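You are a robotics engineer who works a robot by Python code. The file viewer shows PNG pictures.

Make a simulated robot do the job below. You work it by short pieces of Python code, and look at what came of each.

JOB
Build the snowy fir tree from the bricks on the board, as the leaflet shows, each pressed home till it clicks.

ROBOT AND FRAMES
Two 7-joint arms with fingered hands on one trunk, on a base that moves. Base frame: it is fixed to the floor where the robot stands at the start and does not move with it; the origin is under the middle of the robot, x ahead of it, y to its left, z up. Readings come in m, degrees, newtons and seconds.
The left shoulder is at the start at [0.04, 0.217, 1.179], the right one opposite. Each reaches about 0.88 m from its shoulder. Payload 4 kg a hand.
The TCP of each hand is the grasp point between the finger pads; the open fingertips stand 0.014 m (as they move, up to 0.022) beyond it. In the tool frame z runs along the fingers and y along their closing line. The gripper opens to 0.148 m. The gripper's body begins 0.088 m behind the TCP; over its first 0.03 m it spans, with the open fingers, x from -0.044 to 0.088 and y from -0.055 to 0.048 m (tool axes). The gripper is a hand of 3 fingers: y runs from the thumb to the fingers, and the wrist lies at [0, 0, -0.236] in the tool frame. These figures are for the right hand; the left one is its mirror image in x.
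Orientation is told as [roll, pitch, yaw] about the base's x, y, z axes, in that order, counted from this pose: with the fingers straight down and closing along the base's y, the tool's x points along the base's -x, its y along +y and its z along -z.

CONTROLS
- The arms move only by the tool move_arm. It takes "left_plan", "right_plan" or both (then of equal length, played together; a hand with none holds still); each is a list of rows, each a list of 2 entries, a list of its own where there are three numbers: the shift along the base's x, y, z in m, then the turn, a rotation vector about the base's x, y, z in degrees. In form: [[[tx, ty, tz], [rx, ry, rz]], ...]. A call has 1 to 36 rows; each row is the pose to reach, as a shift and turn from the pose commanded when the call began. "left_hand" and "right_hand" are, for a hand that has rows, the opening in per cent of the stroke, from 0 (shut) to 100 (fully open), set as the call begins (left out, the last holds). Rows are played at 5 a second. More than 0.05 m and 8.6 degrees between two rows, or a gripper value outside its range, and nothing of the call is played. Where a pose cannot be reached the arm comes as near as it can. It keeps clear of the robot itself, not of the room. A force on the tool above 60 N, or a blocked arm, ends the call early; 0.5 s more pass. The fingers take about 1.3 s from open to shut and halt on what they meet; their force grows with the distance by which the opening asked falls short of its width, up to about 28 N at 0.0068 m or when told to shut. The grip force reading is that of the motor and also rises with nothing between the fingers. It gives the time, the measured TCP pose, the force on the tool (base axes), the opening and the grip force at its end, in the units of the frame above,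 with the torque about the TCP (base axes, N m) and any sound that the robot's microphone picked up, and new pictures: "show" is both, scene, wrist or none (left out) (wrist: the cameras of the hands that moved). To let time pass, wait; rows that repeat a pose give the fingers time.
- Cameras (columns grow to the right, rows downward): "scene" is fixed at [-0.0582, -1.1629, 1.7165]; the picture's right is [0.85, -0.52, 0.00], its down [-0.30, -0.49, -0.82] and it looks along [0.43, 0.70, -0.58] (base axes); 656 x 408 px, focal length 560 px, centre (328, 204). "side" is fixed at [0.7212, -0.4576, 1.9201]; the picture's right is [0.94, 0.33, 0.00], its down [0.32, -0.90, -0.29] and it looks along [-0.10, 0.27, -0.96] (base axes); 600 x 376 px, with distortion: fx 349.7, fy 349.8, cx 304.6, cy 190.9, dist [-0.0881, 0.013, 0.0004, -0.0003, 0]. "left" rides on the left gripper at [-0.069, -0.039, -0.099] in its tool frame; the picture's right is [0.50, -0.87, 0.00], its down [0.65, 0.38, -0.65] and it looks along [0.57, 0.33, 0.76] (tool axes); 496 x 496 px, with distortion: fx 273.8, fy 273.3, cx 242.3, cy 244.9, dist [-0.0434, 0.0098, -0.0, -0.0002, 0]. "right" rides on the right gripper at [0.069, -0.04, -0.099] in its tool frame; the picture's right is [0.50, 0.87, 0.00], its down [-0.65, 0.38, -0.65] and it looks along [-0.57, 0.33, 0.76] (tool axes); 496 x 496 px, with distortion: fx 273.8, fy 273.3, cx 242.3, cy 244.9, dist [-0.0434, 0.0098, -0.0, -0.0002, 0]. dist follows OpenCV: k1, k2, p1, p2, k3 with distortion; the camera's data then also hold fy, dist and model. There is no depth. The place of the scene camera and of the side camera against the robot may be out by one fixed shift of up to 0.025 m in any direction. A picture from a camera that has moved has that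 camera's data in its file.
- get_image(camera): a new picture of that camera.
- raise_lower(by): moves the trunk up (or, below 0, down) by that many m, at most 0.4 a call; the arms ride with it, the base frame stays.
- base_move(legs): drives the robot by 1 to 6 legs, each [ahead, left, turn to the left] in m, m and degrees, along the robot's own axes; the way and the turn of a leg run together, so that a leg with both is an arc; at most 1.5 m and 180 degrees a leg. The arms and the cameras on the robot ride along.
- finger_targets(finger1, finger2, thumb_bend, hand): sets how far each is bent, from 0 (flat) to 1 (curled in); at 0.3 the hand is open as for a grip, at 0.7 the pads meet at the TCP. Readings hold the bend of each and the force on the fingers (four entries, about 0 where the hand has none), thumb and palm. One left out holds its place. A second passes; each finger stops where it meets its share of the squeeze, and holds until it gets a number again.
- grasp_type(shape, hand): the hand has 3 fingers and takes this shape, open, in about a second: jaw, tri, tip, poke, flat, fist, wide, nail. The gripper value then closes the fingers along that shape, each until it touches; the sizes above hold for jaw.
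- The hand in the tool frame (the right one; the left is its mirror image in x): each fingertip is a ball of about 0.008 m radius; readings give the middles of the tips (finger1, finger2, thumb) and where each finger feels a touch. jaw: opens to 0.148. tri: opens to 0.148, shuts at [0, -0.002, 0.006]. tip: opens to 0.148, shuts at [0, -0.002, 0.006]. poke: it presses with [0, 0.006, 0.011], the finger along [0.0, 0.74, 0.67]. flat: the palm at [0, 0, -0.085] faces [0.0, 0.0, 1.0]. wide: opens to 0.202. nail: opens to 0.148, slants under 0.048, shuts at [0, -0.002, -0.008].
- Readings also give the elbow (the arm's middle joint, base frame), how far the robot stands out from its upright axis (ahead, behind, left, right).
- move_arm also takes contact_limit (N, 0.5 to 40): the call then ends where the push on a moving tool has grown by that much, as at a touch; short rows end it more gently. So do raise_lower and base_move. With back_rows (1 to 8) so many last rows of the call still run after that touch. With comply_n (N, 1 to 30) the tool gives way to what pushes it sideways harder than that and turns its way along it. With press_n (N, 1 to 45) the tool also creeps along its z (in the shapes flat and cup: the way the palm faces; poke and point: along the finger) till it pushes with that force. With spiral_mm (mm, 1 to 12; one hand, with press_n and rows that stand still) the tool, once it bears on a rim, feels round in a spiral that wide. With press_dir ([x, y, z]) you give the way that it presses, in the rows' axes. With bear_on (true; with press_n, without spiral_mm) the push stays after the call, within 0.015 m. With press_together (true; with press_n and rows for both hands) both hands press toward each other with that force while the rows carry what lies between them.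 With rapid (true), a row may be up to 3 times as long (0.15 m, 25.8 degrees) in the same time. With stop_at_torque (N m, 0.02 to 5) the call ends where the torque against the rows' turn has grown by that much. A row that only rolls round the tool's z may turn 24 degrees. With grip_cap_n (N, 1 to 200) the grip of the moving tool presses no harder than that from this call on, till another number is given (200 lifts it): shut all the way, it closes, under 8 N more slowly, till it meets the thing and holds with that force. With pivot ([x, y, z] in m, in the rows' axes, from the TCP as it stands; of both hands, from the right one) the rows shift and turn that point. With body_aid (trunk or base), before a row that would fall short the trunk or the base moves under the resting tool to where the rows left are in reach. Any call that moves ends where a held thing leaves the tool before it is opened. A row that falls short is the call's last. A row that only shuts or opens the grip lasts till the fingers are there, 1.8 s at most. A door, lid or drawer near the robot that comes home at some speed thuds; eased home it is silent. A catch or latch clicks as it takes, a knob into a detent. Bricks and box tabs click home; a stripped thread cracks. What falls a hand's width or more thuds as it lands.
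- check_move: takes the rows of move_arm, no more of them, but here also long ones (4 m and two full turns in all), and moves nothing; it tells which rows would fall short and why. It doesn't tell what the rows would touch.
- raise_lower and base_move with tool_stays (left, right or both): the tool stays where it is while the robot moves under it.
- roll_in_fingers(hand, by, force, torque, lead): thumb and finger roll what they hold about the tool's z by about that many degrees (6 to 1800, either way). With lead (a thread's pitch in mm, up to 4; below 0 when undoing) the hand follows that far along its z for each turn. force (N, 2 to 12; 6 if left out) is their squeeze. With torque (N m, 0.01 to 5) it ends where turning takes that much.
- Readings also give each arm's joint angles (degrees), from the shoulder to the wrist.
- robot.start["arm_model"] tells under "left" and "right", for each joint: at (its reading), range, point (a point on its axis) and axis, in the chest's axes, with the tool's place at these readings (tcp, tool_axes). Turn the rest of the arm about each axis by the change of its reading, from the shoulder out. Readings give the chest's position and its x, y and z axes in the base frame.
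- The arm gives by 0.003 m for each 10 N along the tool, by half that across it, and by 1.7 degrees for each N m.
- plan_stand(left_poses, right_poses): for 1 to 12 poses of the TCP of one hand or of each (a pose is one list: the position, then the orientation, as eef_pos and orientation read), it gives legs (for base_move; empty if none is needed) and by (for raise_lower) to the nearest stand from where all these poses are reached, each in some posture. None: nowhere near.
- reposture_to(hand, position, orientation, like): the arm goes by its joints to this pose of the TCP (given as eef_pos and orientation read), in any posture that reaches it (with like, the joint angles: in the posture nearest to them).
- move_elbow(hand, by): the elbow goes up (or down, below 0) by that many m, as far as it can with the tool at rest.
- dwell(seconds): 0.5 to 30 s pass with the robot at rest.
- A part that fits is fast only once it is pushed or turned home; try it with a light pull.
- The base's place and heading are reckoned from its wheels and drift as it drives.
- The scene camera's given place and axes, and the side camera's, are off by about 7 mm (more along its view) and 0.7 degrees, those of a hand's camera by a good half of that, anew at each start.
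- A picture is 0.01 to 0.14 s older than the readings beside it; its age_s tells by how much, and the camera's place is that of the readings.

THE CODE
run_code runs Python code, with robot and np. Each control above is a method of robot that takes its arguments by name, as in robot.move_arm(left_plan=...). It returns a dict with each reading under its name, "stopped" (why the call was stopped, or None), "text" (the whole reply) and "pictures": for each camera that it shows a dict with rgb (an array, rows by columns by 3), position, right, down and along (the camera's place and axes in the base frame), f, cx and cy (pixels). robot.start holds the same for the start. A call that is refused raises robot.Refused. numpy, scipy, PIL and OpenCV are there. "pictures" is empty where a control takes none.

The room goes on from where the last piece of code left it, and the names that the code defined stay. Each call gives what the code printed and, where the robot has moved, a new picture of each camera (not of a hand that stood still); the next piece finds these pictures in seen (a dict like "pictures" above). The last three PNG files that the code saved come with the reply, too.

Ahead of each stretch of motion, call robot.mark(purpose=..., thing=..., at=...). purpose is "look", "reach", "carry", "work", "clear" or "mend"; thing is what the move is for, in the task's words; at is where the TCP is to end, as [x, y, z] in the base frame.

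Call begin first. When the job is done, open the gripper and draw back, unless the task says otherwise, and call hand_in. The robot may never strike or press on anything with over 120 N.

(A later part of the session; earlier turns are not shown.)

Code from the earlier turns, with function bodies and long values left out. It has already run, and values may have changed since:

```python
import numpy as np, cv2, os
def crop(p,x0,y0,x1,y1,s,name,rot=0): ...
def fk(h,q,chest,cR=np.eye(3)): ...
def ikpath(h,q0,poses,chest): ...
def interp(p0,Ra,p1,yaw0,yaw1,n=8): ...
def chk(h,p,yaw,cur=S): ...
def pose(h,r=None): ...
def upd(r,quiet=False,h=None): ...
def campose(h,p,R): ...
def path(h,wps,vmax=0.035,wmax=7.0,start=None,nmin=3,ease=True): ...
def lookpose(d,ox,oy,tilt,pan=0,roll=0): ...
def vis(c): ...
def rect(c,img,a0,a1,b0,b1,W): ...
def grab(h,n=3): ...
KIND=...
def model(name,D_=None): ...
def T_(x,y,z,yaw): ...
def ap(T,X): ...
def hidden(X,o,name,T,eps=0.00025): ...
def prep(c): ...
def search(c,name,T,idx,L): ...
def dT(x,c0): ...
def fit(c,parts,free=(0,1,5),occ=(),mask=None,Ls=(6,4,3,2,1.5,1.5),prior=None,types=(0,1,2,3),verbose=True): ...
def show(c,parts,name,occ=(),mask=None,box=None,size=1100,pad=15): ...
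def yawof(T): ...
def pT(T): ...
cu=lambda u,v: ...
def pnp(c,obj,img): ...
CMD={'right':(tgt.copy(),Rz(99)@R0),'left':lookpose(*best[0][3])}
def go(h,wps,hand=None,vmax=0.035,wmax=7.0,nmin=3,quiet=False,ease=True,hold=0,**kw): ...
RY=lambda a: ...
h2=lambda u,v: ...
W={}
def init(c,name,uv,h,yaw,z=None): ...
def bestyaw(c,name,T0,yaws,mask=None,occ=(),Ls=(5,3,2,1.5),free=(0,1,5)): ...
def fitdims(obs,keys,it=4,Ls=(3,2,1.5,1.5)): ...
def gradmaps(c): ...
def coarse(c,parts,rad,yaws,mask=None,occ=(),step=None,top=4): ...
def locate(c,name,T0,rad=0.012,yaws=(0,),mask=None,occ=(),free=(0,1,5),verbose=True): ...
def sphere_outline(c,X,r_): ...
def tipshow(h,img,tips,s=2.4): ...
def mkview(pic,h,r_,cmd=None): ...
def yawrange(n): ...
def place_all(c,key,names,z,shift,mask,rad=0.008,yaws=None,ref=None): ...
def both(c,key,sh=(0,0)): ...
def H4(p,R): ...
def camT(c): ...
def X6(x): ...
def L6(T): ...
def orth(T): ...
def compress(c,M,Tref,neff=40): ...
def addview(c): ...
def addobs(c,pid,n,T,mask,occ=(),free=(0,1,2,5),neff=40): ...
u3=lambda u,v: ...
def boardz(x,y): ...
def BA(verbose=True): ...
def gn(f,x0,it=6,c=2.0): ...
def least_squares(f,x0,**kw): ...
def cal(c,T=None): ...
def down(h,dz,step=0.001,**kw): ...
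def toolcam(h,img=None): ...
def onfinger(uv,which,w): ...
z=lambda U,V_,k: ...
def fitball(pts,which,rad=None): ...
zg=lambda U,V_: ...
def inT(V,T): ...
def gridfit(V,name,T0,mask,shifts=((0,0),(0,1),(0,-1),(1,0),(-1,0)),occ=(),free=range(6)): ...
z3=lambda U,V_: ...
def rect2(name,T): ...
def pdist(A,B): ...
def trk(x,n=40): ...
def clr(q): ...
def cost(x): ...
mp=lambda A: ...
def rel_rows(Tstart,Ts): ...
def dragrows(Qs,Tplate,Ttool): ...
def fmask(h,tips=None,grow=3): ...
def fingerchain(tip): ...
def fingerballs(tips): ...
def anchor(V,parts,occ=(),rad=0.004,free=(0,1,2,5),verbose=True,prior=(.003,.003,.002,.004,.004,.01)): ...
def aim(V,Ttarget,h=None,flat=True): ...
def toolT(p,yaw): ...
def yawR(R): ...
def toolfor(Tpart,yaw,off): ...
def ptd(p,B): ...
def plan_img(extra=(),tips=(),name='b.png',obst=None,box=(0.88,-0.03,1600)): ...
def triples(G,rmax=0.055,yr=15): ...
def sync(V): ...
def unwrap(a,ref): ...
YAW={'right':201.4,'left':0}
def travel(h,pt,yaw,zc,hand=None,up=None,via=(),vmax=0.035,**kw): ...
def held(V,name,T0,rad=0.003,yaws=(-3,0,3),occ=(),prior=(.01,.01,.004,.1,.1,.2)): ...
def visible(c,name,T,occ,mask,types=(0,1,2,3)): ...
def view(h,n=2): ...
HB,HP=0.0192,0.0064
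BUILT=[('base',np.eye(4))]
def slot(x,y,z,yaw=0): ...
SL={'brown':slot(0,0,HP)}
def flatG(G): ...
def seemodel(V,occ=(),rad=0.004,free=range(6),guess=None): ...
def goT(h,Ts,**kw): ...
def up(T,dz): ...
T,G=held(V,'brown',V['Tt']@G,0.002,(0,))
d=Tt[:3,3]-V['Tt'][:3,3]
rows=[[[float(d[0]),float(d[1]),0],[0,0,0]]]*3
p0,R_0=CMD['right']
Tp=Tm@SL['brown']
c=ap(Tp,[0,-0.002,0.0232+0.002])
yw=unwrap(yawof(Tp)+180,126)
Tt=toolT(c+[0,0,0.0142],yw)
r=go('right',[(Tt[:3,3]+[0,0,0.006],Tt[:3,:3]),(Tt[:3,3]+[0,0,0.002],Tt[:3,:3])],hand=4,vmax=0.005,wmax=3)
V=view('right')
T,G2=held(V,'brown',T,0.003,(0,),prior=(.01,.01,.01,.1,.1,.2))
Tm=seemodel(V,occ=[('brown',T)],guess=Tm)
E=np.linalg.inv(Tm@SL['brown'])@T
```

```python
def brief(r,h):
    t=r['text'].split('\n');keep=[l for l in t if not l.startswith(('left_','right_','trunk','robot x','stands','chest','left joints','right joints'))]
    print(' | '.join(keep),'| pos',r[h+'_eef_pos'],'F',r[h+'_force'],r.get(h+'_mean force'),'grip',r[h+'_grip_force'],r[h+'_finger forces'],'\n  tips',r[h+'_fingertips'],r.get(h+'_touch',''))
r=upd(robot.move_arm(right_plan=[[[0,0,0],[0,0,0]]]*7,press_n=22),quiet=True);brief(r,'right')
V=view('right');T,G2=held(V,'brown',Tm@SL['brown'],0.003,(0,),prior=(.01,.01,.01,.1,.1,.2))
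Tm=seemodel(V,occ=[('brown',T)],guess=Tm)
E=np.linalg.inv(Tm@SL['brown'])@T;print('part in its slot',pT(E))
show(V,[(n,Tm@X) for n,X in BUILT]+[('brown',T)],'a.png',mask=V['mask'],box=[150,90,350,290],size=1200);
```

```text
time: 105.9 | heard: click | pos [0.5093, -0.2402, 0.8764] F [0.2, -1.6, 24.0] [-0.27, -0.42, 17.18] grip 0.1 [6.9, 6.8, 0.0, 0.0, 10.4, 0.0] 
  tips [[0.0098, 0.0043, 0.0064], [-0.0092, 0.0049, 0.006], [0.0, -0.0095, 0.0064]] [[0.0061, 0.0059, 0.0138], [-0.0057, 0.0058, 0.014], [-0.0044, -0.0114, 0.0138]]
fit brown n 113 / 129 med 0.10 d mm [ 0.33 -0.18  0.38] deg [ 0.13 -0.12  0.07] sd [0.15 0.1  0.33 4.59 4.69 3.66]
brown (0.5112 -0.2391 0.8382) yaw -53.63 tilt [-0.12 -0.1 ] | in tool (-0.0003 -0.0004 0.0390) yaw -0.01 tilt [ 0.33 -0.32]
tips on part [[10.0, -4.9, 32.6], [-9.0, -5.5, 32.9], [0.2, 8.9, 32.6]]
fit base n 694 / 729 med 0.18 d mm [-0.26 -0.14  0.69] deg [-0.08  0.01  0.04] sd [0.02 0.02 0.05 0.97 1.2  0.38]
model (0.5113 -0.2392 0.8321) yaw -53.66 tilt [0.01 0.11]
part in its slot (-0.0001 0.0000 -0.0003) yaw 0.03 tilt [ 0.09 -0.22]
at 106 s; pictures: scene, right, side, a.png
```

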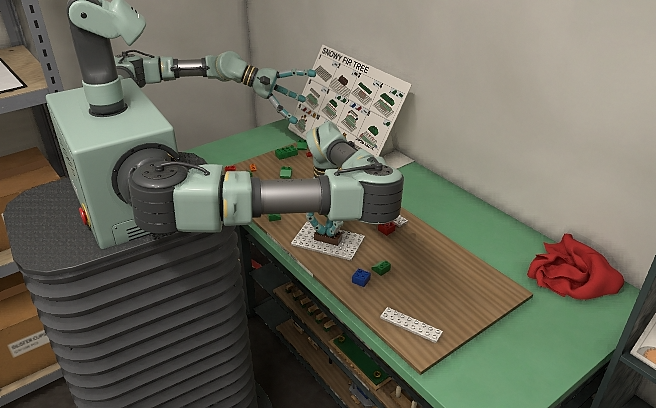

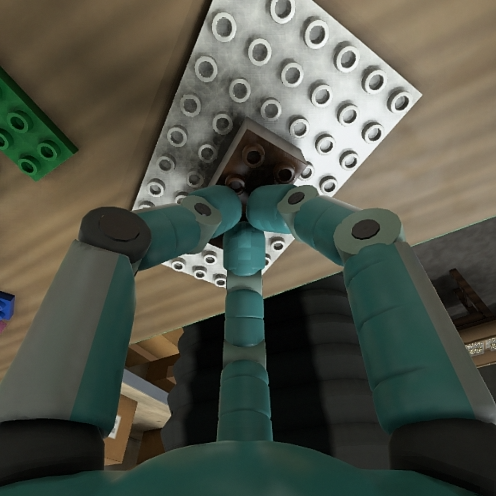

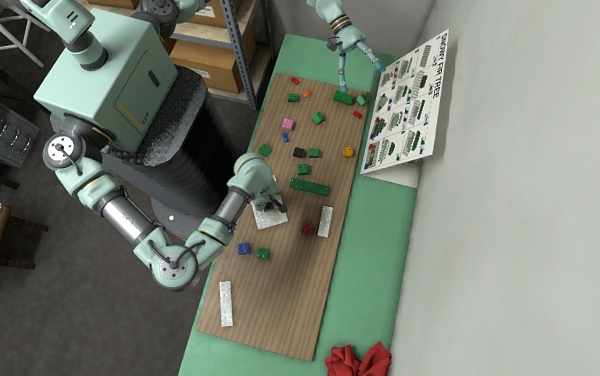

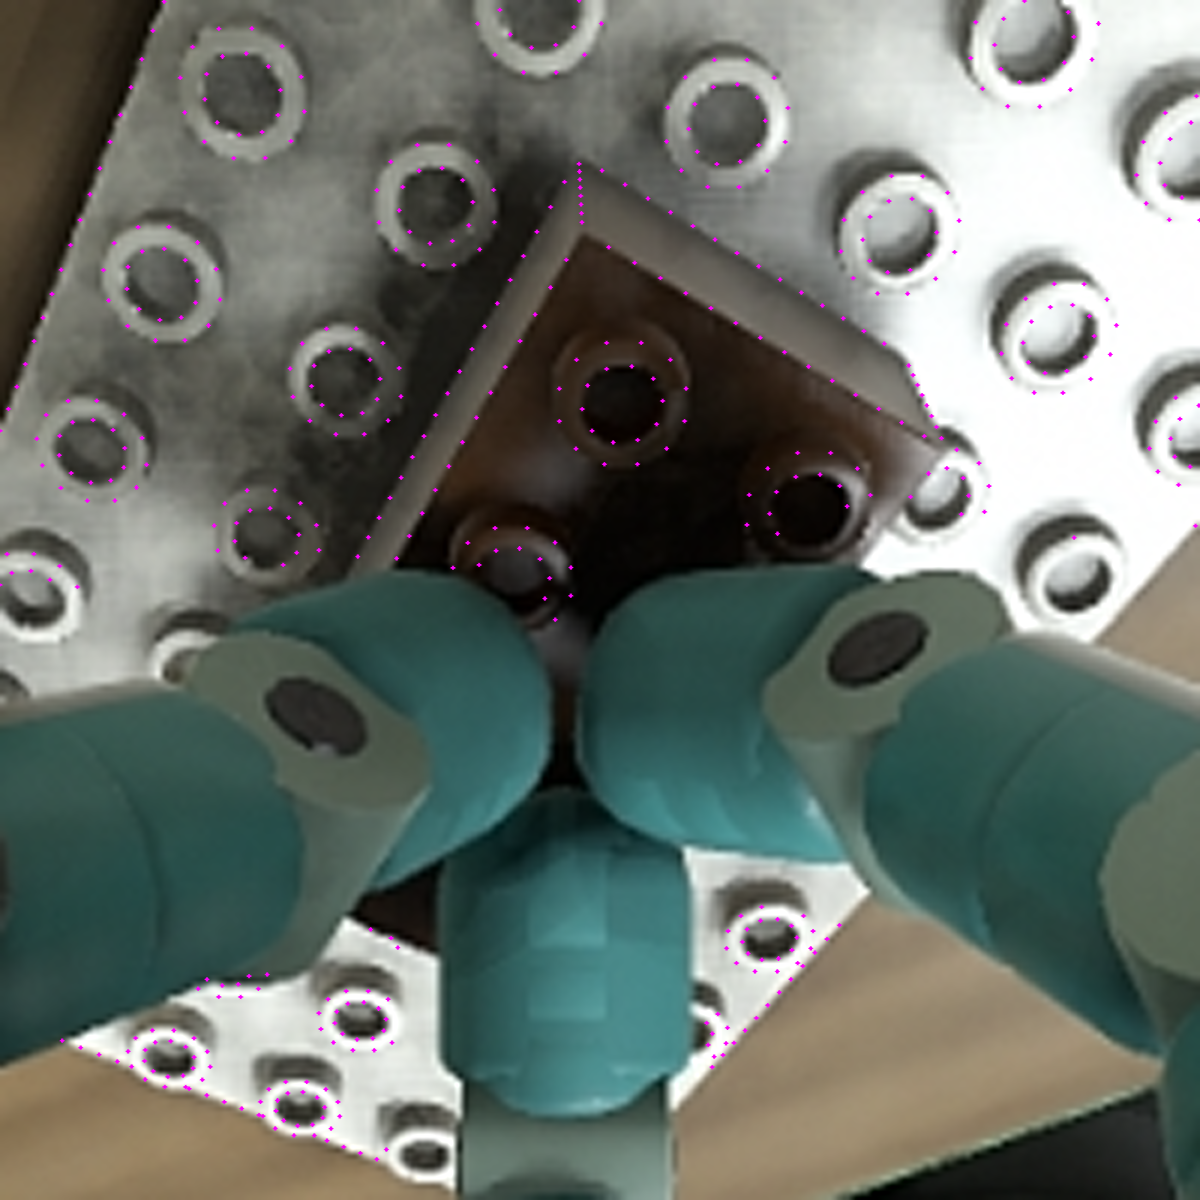

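```python
BUILT.append(('brown',SL['brown']));SITE=T_(0.5120,-0.2392,0.8305,-53.65)
SL.update(g28=slot(0,0,HP+HB),g24=slot(0,0,2*HP+HB),w28=slot(0,0,2*HP+2*HB),g22=slot(0,0,3*HP+2*HB),w26=slot(0,0,3*HP+3*HB),yellow=slot(0,0,4*HP+4*HB),red22=slot(-64,-32,HP),blue22=slot(64,-32,HP))
sync(V);p0=CMD['right'][0]
Tg=toolfor(W['g28'],185.3,[-0.004,-0.007,0.0142]);print(Tg[:3,3])
robot.mark(purpose='reach',thing='the green 2x8 plate',at=list(Tg[:3,3]))
r=go('right',[(p0+[0,0,0.014],RY(126.4)),(p0*0.7+0.3*Tg[:3,3]*[1,1,0]+[0,0,0.3*p0[2]+0.034],RY(143))],quiet=True);YAW['right']=143
r=upd(robot.grasp_type(shape='nail',hand='right'),quiet=True);brief(r,'right')
r=go('right',[(Tg[:3,3]+[-0.012,-0.01,0.055],RY(180)),(Tg[:3,3]+[0,0,0.034],RY(185.3))],hand=21,hold=2,vmax=0.025);YAW['right']=185.3
V=view('right');sync(V);Vn=V
crop(V,60,120,440,330,4,'a.png')
```

```text
[ 0.6281 -0.1511  0.8444]
time: 108.2 | pos [0.5433, -0.2127, 0.8987] F [-0.4, -0.5, -0.2] None grip 0.1 [0.1, 0.0, 0.1, 0.0, 0.0, 0.1] 
  tips [[0.0685, 0.0403, 0.0064], [-0.0692, 0.0398, 0.006], [-0.0005, -0.0792, 0.0064]] 
time: 111.0
right_eef_pos: [0.6274, -0.1516, 0.866]
right_orientation: [0.6, -0.5, -174.8]
right_force: [0.1, -0.3, 0.6]
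right_mean force: [0.08, -0.07, -0.18]
right_ft_torque: [-0.03, -0.01, -0.02]
right_width: 0.0303
right_grip_force: 0.1
right_bend: [0.67, 0.67, 0.55]
right_finger forces: [0.1, 0.0, 0.1, 0.0, 0.1, 0.0]
right_fingertips: [[0.02, 0.0121, -0.0084], [-0.0204, 0.0123, -0.0086], [-0.0004, -0.0235, -0.0087]]
right_joint angles: [89.8, 6.5, -104.7, 70.2, -112.4, 91.5, -59.2]
right joints allow a turn about the tool's z of: [250.0, -110.0]
at 111 s; pictures: scene, right, side, a.png
```

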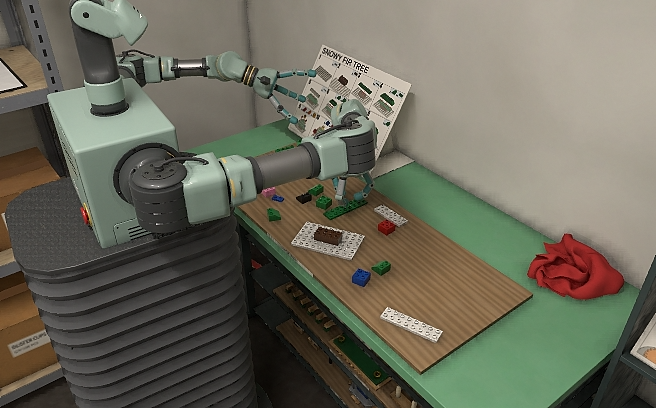

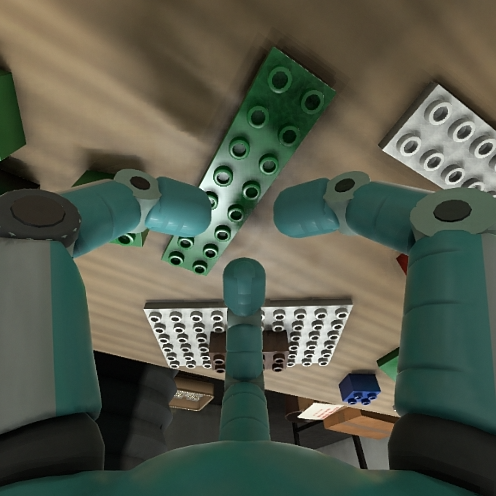

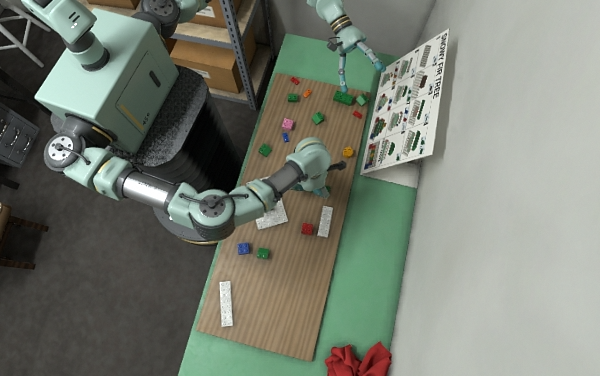

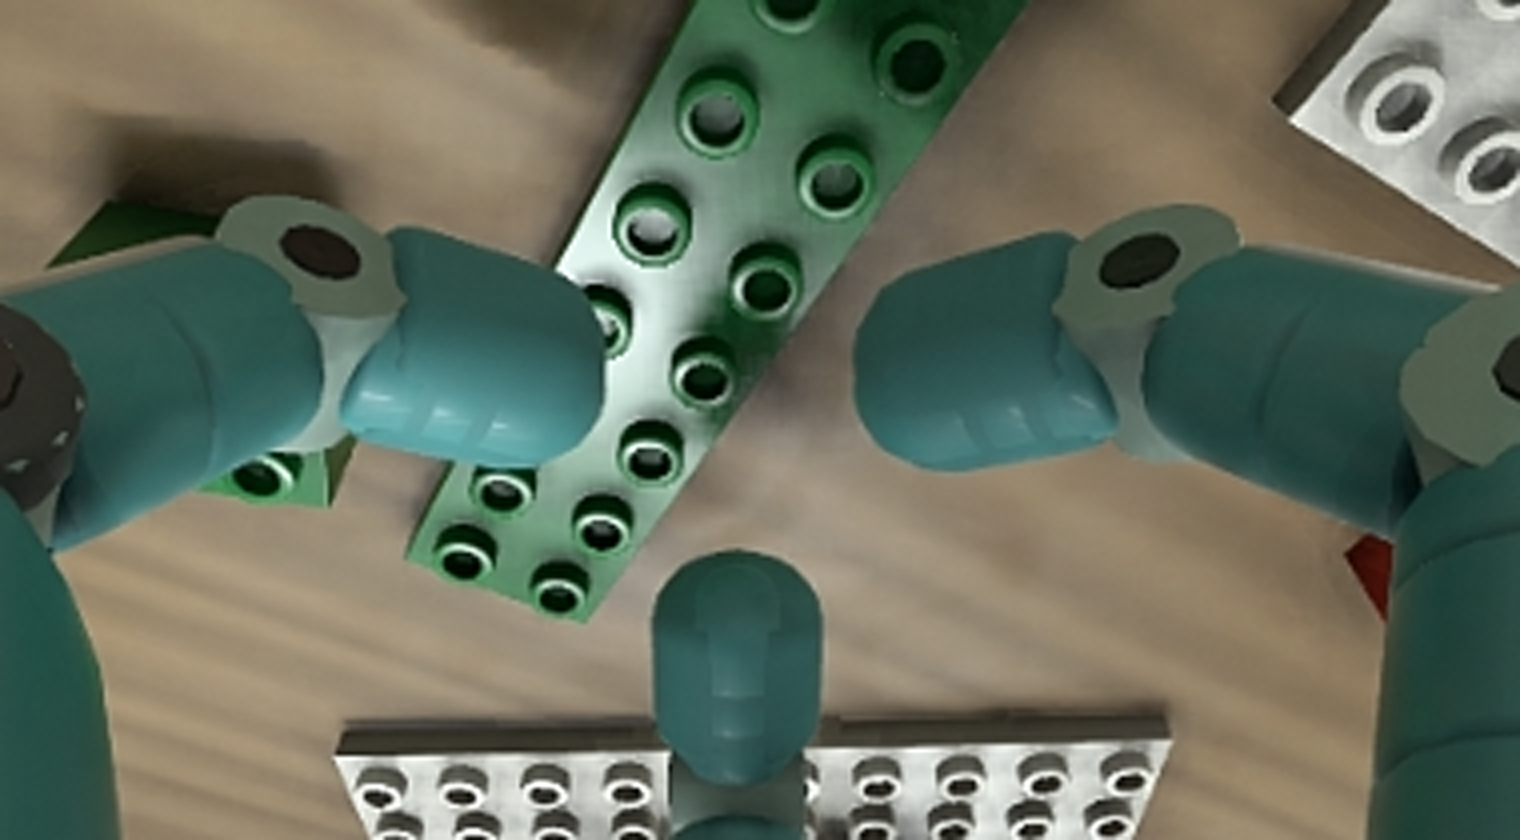

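```python
tc=toolcam('right')
z4=lambda U,V_:(60+(U+.5)/4-.5,120+(V_+.5)/4-.5)
print('thumb cap',onfinger(z4(320,251),'t',0.009),'f1 cap',onfinger(z4(1138,261),'f',0.009),'mid',onfinger((32,209),'t',0.011),onfinger((452,211),'f',0.011))
print('thumb',fitball([z4(*p) for p in[(555,272),(590,300),(606,350),(603,400),(575,447),(535,466)]],'t'),fitball([z4(*p) for p in[(555,272),(590,300),(606,350),(603,400),(575,447),(535,466)]],'t',9.5))
print('f1',fitball([z4(*p) for p in[(900,275),(865,308),(853,360),(860,410),(890,452),(945,472)]],'f'),fitball([z4(*p) for p in[(900,275),(865,308),(853,360),(860,410),(890,452),(945,472)]],'f',9.5))
T=locate(V,'g28',W['g28'],0.005,yaws=(-1,0,1),mask=V['mask'],free=(0,1,2,5));print(pT(T),'in tool',pT(inT(V,T)))
Tm=seemodel(V,free=(0,1,2,5))
show(V,[('g28',T)],'a.png',mask=V['mask'],pad=30);
im=np.mean([robot.get_image(camera='scene')['pictures']['scene']['rgb'] for i in range(4)],0).astype(np.uint8);crop(im,315,150,395,230,12,'b.png')
```

```text
thumb cap [ 43.8252 -15.3896] f1 cap [ 42.8138 -16.5555] mid [ 59.8255 -45.7821] [ 58.9211 -46.4475]
thumb (array([ 193.9, -106.5,  169.6]), np.float64(0.04)) (array([24.6, -6.2]), np.float64(0.49))
f1 (array([ 149.5, -118.2,  132. ]), np.float64(0.08)) (array([24. , -6.3]), np.float64(0.65))
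fit g28 n 405 / 438 med 0.32 d mm [-0.    0.14 -0.11] deg [0.   0.   0.03] sd [0.03 0.04 0.09 0.74]
(0.6256 -0.1451 0.8301) yaw 5.36 tilt [-0.08  0.08] in tool (-0.0033 -0.0057 0.0353) yaw -0.21 tilt [-0.53  0.42]
fit base n 1105 / 1167 med 0.22 d mm [-1.26 -0.11 -0.6 ] deg [ 0.    0.   -0.02] sd [0.08 0.06 0.06 0.64]
model (0.5128 -0.2385 0.8299) yaw -53.67 tilt [0. 0.]
at 111 s; pictures: a.png, b.png
```

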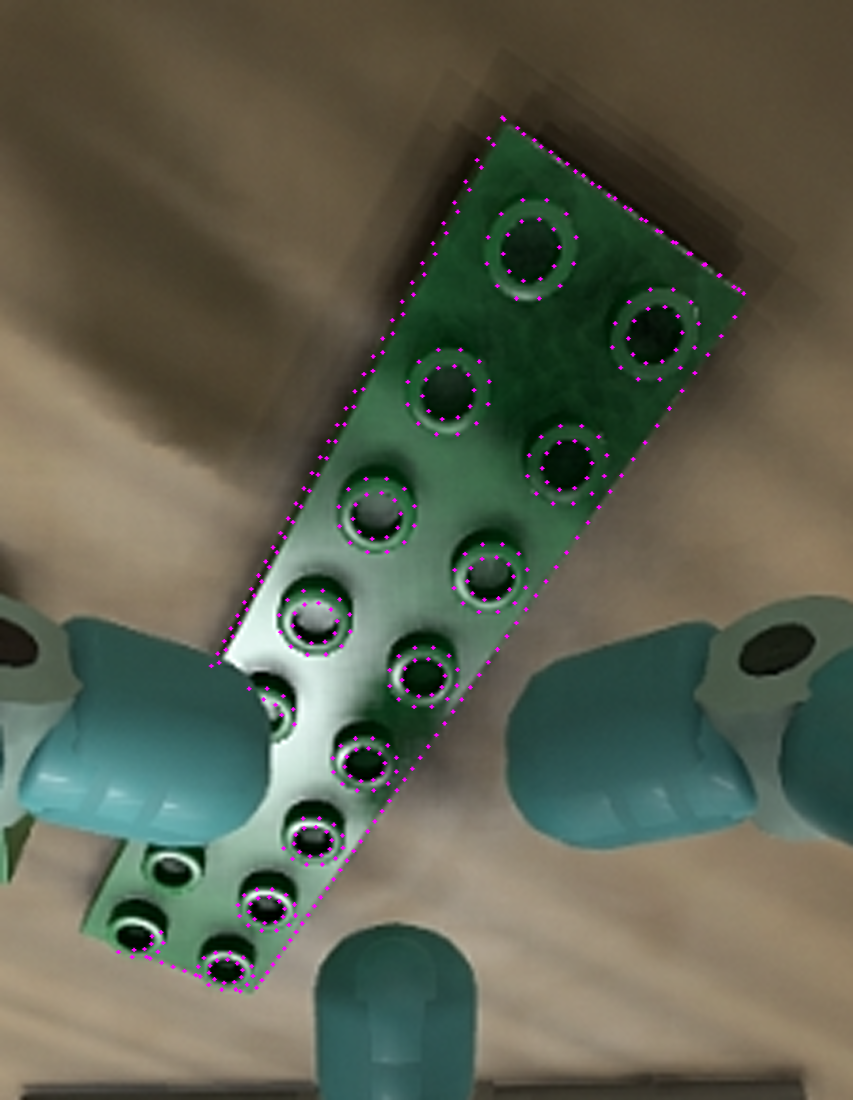

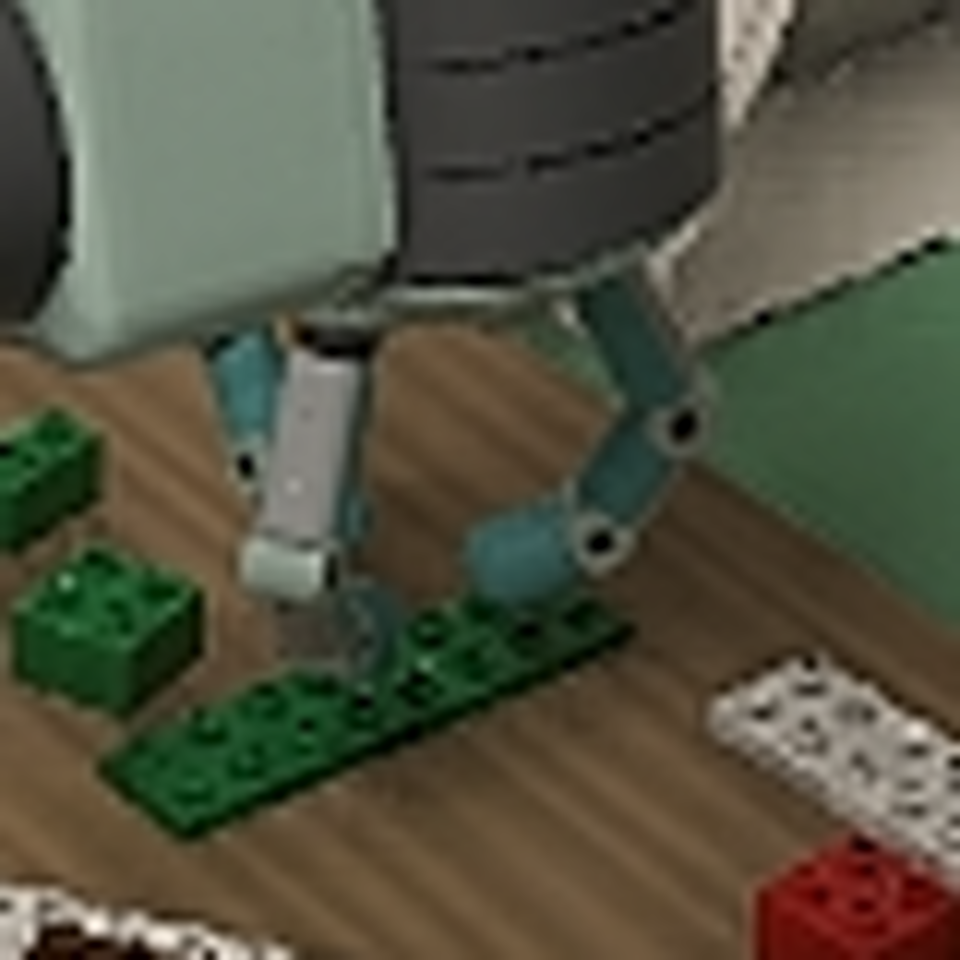

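```python
Tg=toolfor(T,yawof(T)+180,[-0.002,-0.009,0.028])
r=goT('right',[Tg],hand=37,vmax=0.004,hold=1,quiet=True);brief(r,'right');print(r['right_width'])
V=view('right');sync(V)
crop(V,60,120,440,330,4,'a.png')
```

```text
time: 112.3 | pos [0.6238, -0.1565, 0.8596] F [-0.4, 0.9, 0.7] None grip 0.0 [0.0, 0.0, 0.0, 0.1, 0.0, 0.0] 
  tips [[0.0314, 0.0168, -0.0045], [-0.0311, 0.0187, -0.0037], [0.0003, -0.0346, -0.0067]] 
0.0519
at 112 s; pictures: scene, right, side, a.png
```

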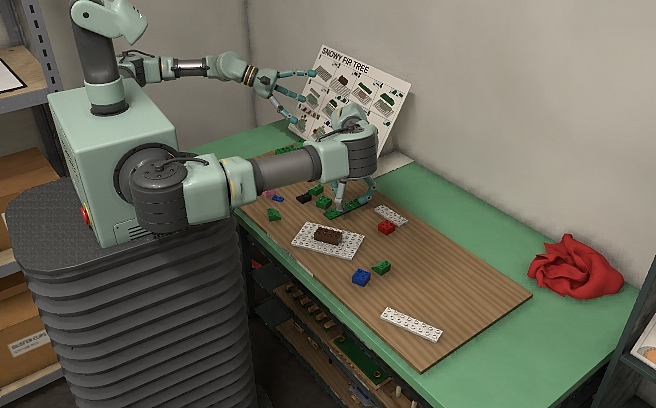

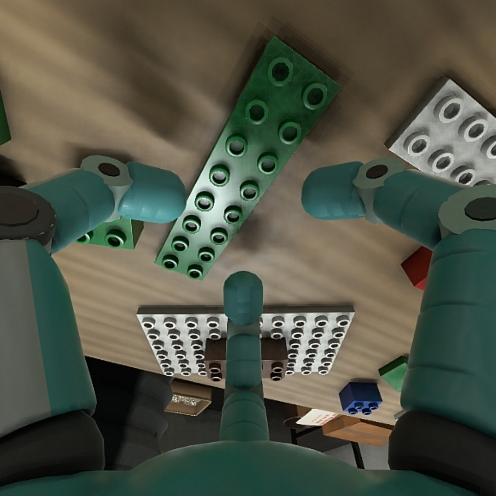

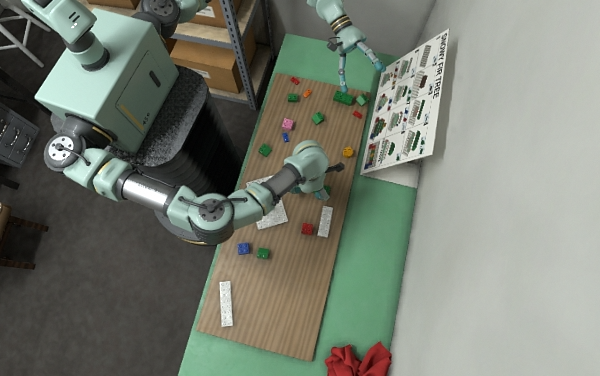

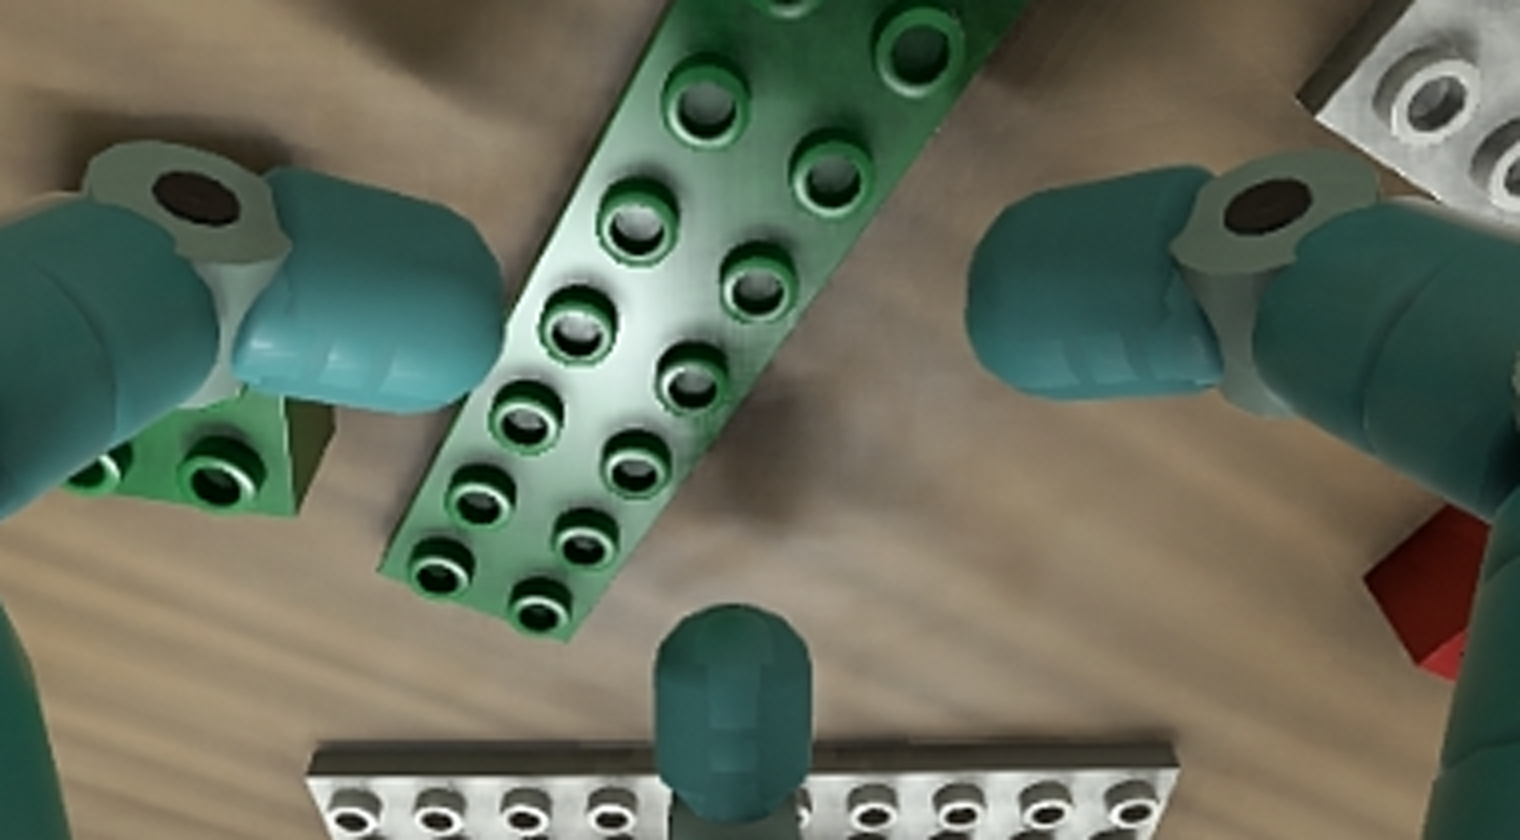

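```python
import inspect
V=view('right')
print(V.keys())
from PIL import Image
Image.fromarray(V['rgb']).resize((992,992),Image.LANCZOS).save('a.png')
```

```text
dict_keys(['position', 'right', 'down', 'along', 'f', 'cx', 'cy', 'fy', 'dist', 'model', 'age_s', 'rgb', 'img', 'tcp', 'R', 'hand', 'r', 'cmd', 'mask', 'balls', 'T0', 'Tt'])
at 112 s; pictures: a.png
```

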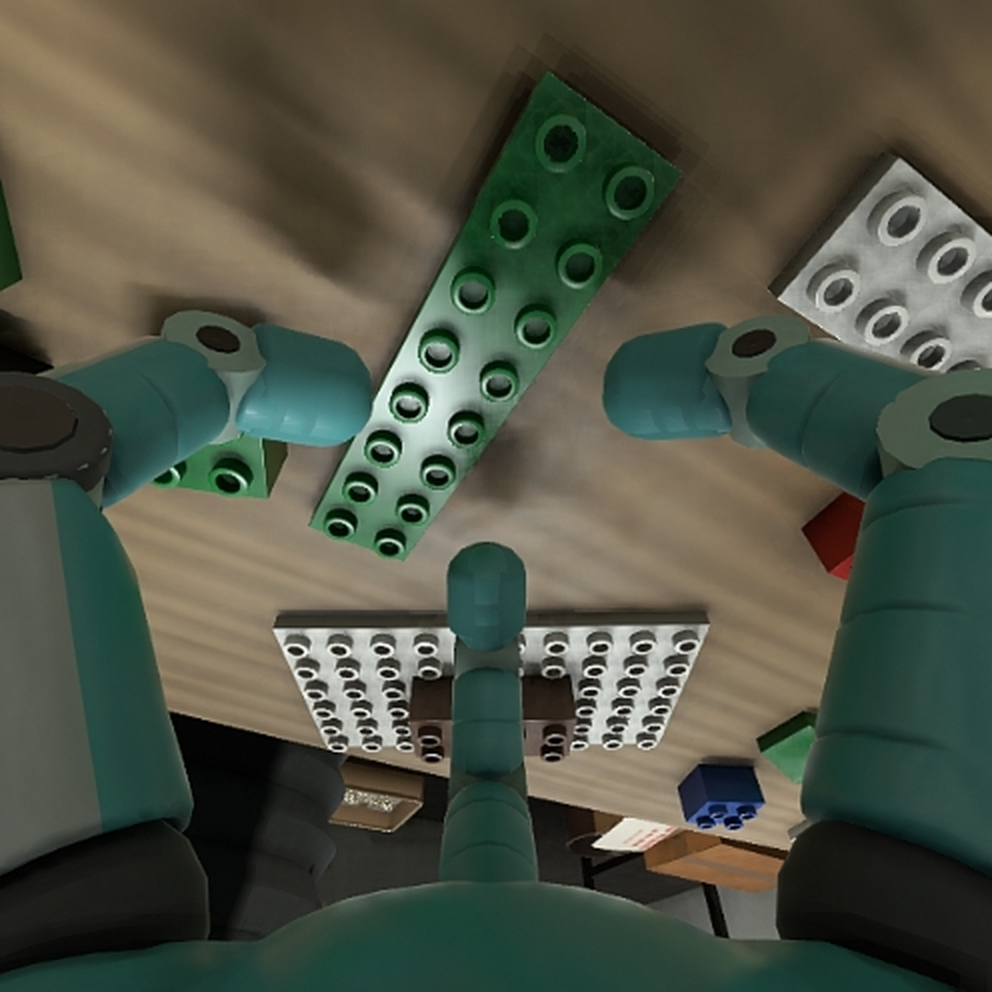

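```python
r=V['r'];print(r['text'])
Tt=V['Tt'];print(pT(Tt))
tips=np.array(r['right_fingertips']);print(tips, ap(Tt,tips))
print(W['g22'],W['g28'],W['w26'])
Tg=locate(V,'g28',T,rad=0.003,mask=V['mask']) if 'g28' in KIND else None
print(pT(Tg),pT(inT(V,Tg)))
print(KIND)
```

```text
time: 112.3
left_eef_pos: [0.6878, 0.1954, 1.0126]
left_orientation: [52.7, -52.5, -97.4]
left_force: [-0.6, 0.5, 0.1]
left_ft_torque: [-0.01, -0.04, 0.01]
left_width: 0.1477
left_grip_force: 0.0
left_shape: jaw
left_bend: [0.3, 0.3, 0.3]
left_finger forces: [0.0, 0.1, 0.1, 0.1, 0.0, 0.0]
left_fingertips: [[-0.0711, 0.0406, 0.0055], [0.0709, 0.0417, 0.0056], [0.0, -0.0823, 0.0061]]
left_joint angles: [59.5, 70.8, -63.4, 94.5, -69.2, 29.6, -170.9]
left_elbow: [0.2411, 0.4022, 1.1163]
right_eef_pos: [0.6238, -0.1565, 0.8596]
right_orientation: [0.0, 0.0, -174.3]
right_force: [-0.4, 0.9, 0.7]
right_ft_torque: [0.0, 0.02, 0.0]
right_width: 0.0519
right_grip_force: 0.0
right_shape: nail
right_bend: [0.58, 0.58, 0.43]
right_finger forces: [0.0, 0.0, 0.0, 0.1, 0.0, 0.0]
right_fingertips: [[0.0314, 0.0168, -0.0045], [-0.0311, 0.0187, -0.0037], [0.0003, -0.0346, -0.0067]]
right_joint angles: [89.1, 7.7, -104.5, 72.1, -113.1, 90.0, -58.3]
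right_elbow: [0.4715, -0.3864, 1.1663]
right joints allow a turn about the tool's z of: [250.0, -110.0]
trunk travel left (down, up): [-0.349, 0.157]
robot x, y, heading: [0.068, -0.149, 0.0]
stands out: [0.669, 0.276, 0.623, 0.308]
chest position: [0.0735, -0.1474, 1.1785]
chest axes: [[1.0, -0.0019, -0.0046], [0.0019, 1.0, -0.0019], [0.0046, 0.0019, 1.0]]
(0.6262 -0.1521 0.8605) yaw 5.62 tilt [-0.09  0.14]
[[ 0.0314  0.0168 -0.0045]
 [-0.0311  0.0187 -0.0037]
 [ 0.0003 -0.0346 -0.0067]] [[ 0.6591 -0.1658  0.8649]
 [ 0.5971 -0.1738  0.8642]
 [ 0.6232 -0.1177  0.8673]]
[[ 0.9055 -0.4243 -0.0014  0.5829]
 [ 0.4243  0.9055  0.0014 -0.0987]
 [ 0.0007 -0.0019  1.      0.8301]
 [ 0.      0.      0.      1.    ]] [[ 0.9957 -0.0929 -0.0014  0.6234]
 [ 0.0929  0.9957  0.0014 -0.1445]
 [ 0.0013 -0.0015  1.      0.8302]
 [ 0.      0.      0.      1.    ]] [[-0.137  -0.9906 -0.0014  0.7061]
 [ 0.9906 -0.137   0.0014 -0.2353]
 [-0.0016 -0.0012  1.      0.8305]
 [ 0.      0.      0.      1.    ]]
fit g28 n 376 / 530 med 0.43 d mm [0.21 0.43 0.  ] deg [0.   0.   0.18] sd [0.05 0.03 0.81]
(0.6228 -0.1442 0.8301) yaw 5.54 tilt [-0.08  0.08] (-0.0026 -0.0081 0.0304) yaw 0.08 tilt [-0.15 -0.24]
{'base': ('p', 10, 6), 'brown': ('b', 4, 2), 'g28': ('p', 8, 2), 'g24': ('b', 4, 2), 'w28': ('p', 8, 2), 'g22': ('b', 2, 2), 'w26': ('p', 6, 2), 'yellow': ('r', 2, 2), 'red22': ('b', 2, 2), 'blue22': ('b', 2, 2), 'pink': ('b', 2, 2), 'black': ('s', 2, 2), 'slopeA': ('s', 2, 2), 'slopeB': ('s', 2, 2), 'slopeC': ('s', 2, 2), 'slopeD': ('s', 2, 2), 'slopeE': ('s', 2, 2), 'slopeF': ('s', 2, 2), 'red12a': ('p', 1, 2), 'red12b': ('p', 1, 2), 'orange': ('p', 1, 2), 'blue12': ('p', 1, 2)}
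at 112 s; pictures: none, as the robot has not moved
```

```python
sync(V);T=Tg
Tgo=toolfor(T,185.5,(-0.002,-0.0085,0.0075))
print(pT(Tgo))
robot.mark(purpose='reach',thing='green 2x8 plate',at=[float(x) for x in Tgo[:3,3]-[0,0,0.003]])
r=goT('right',[Tgo],vmax=0.012,quiet=True);brief(r,'right')
V=view('right');print(pT(V['Tt']))
T2=locate(V,'g28',T,rad=0.003,mask=V['mask'],free=(0,1,2,5));print(pT(T2),pT(inT(V,T2)))
Image.fromarray(V['rgb']).resize((992,992),Image.LANCZOS).save('a.png')
```

```text
(0.6256 -0.1525 0.8376) yaw 5.50 tilt [0. 0.]
time: 113.5 | pos [0.6251, -0.1555, 0.8374] F [-0.5, -0.5, 1.6] None grip 0.1 [0.1, 0.0, 0.0, 0.0, 0.0, 0.1] 
  tips [[0.0314, 0.0168, -0.0045], [-0.0307, 0.0173, -0.0044], [0.0003, -0.0346, -0.0067]] 
(0.6251 -0.1545 0.8378) yaw 5.14 tilt [ 0.3  -0.19]
fit g28 n 482 / 540 med 0.32 d mm [2.21 0.84 2.11] deg [ 0.    0.   -0.21] sd [0.03 0.03 0.05 0.53]
(0.6241 -0.1456 0.8322) yaw 5.34 tilt [-0.08  0.08] (-0.0003 -0.0090 0.0056) yaw -0.19 tilt [0.21 0.13]
at 113 s; pictures: scene, right, side, a.png
```

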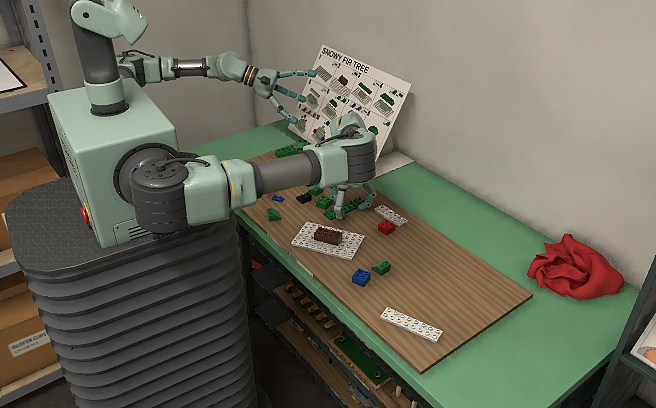

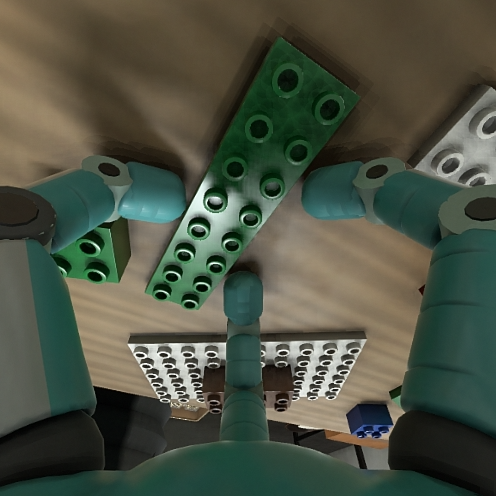

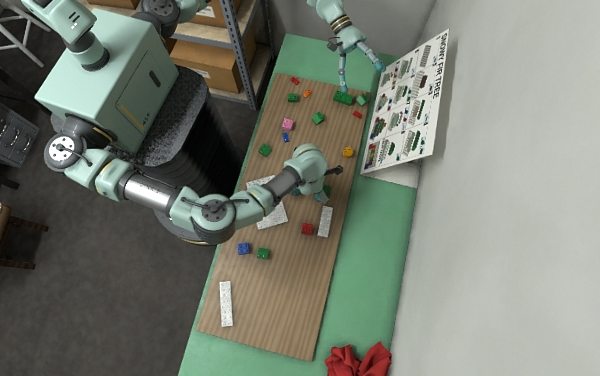

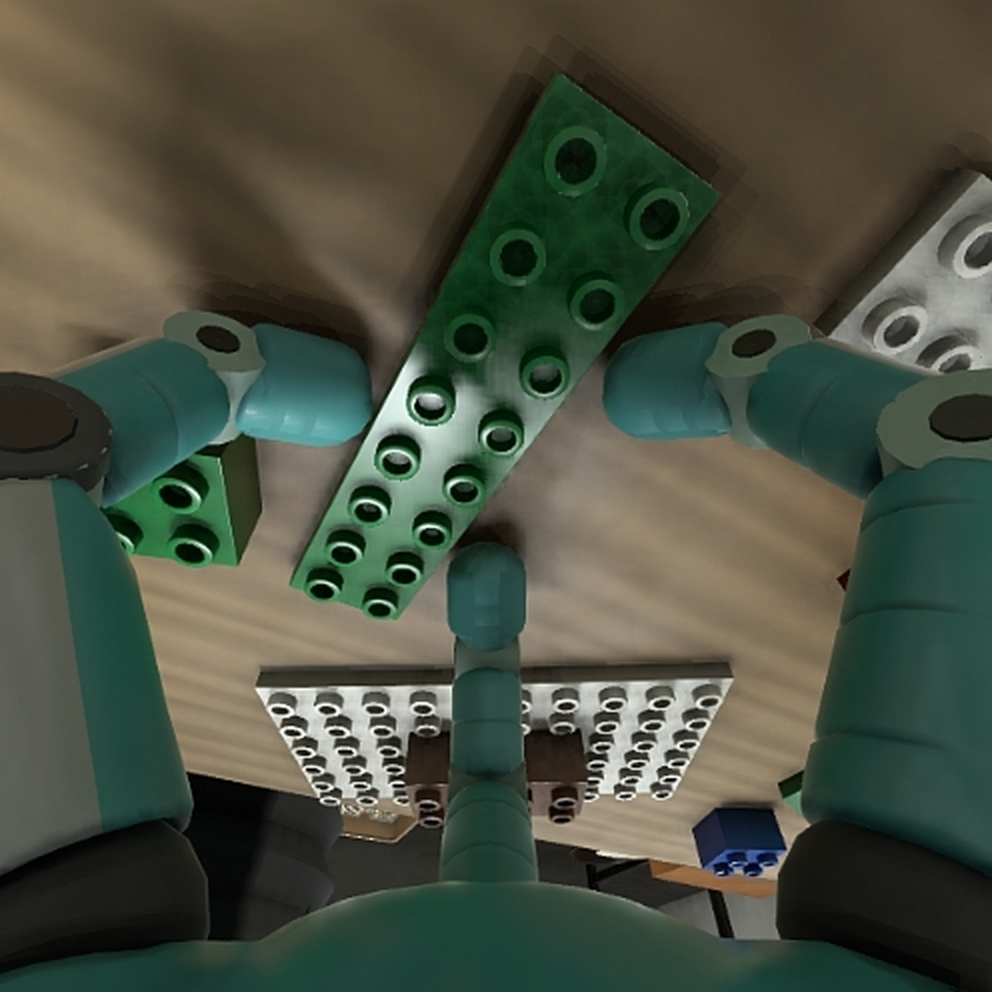

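```python
sync(V);T=T2
robot.mark(purpose='reach',thing='green 2x8 plate',at=[0.625,-0.1545,0.831])
r=robot.move_arm(right_plan=[[[0,0,-0.001],[0,0,0]],[[0,0,-0.002],[0,0,0]]]+[[[0,0,-0.003],[0,0,0]]]*4,right_hand=33,press_n=3);upd(r,True);brief(r,'right')
V=view('right');print(pT(V['Tt']))
T2=locate(V,'g28',T,rad=0.003,mask=V['mask'],free=(0,1,2,5));print(pT(T2),pT(inT(V,T2)))
Image.fromarray(V['rgb']).resize((992,992),Image.LANCZOS).save('a.png')
```

```text
time: 115.6 | stopped in row 6 (right hand): the held thing left the tool; the commanded pose is now the measured one | pos [0.624, -0.1557, 0.8326] F [0.0, 0.0, 2.6] [0.04, -0.2, 4.57] grip 0.1 [0.0, 0.0, 0.1, 0.0, 0.1, 0.0] 
  tips [[0.0279, 0.0155, -0.0088], [-0.0286, 0.016, -0.0084], [-0.0004, -0.0322, -0.0078]] 
(0.6255 -0.1542 0.8328) yaw 5.17 tilt [ 0.4  -0.11]
fit g28 n 473 / 524 med 0.30 d mm [-0.18 -0.37 -0.78] deg [ 0.    0.   -0.05] sd [0.02 0.03 0.05 0.52]
(0.6244 -0.1469 0.8314) yaw 5.29 tilt [-0.08  0.08] (-0.0005 -0.0074 0.0014) yaw -0.11 tilt [0.32 0.06]
at 116 s; pictures: scene, right, side, a.png
```

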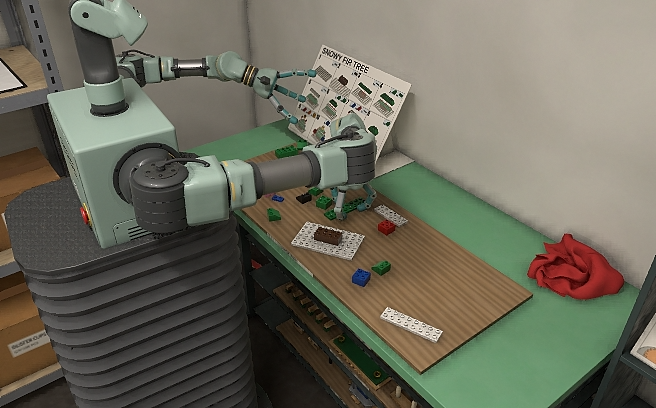

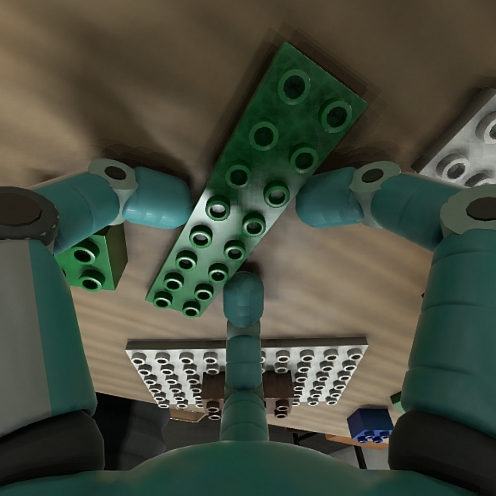

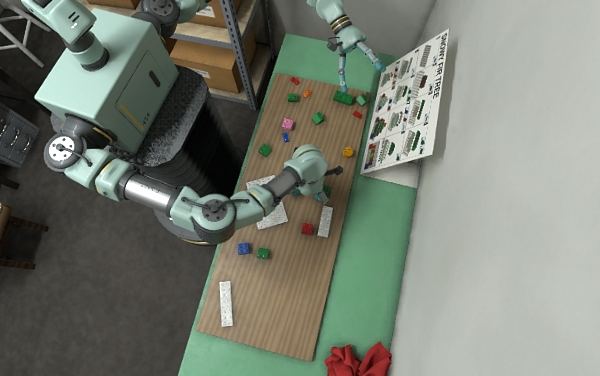

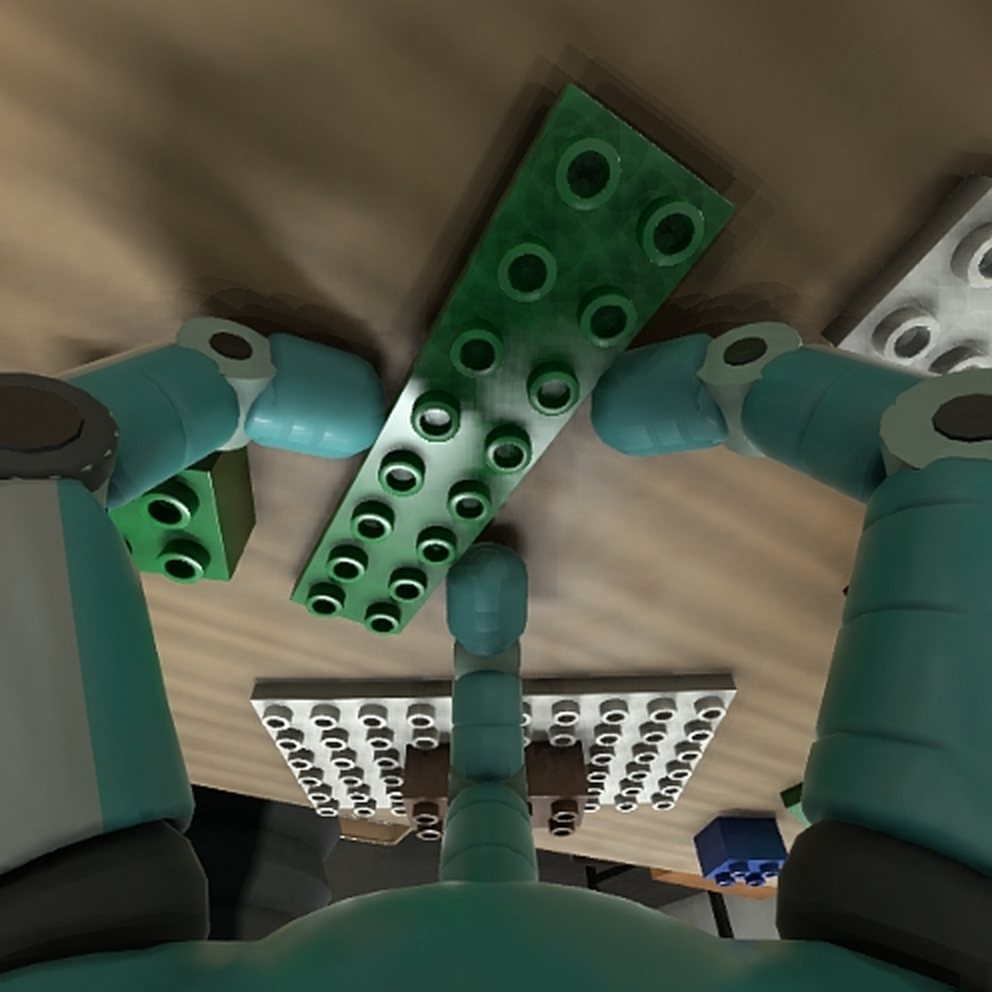

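```python
sync(V);T=T2
robot.mark(purpose='reach',thing='green 2x8 plate',at=[0.625,-0.1545,0.832])
r=robot.move_arm(right_plan=[[[0,0,0],[0,0,0]]]*3,right_hand=0,press_n=3,grip_cap_n=5);upd(r,True);brief(r,'right');print(r['right_bend'],r['right_width'])
V=view('right');print(pT(V['Tt']))
T2,G=held(V,'g28',T)
Image.fromarray(V['rgb']).resize((992,992),Image.LANCZOS).save('a.png')
```

```text
time: 116.8 | pos [0.6242, -0.1557, 0.8329] F [-0.2, 0.2, 6.3] [0.0, 0.7, 4.21] grip 5.5 [1.1, 0.7, 0.1, 0.0, 1.8, 0.0] 
  tips [[0.0173, 0.0124, -0.008], [-0.0229, 0.0137, -0.0079], [-0.0001, -0.0308, -0.009]] [[0.0151, 0.0062, -0.0006], [-0.0224, 0.0071, -0.0005], [-0.0007, -0.0248, -0.0001]]
[0.68, 0.64, 0.51] 0.0353
(0.6259 -0.1538 0.8322) yaw 5.10 tilt [ 0.33 -0.16]
fit g28 n 454 / 503 med 0.27 d mm [-0.52 -0.67 -0.85] deg [ 0.33  0.05 -1.44] sd [0.03 0.04 0.06 3.32 1.3  0.62]
g28 (0.6244 -0.1457 0.8306) yaw 6.85 tilt [-0.03 -0.25] | in tool (-0.0008 -0.0083 0.0016) yaw -1.74 tilt [0.26 0.43]
tips on part [[17.5, -21.1, 9.9], [-22.7, -21.2, 9.6], [1.4, 22.6, 10.5]]
at 117 s; pictures: scene, right, side, a.png
```

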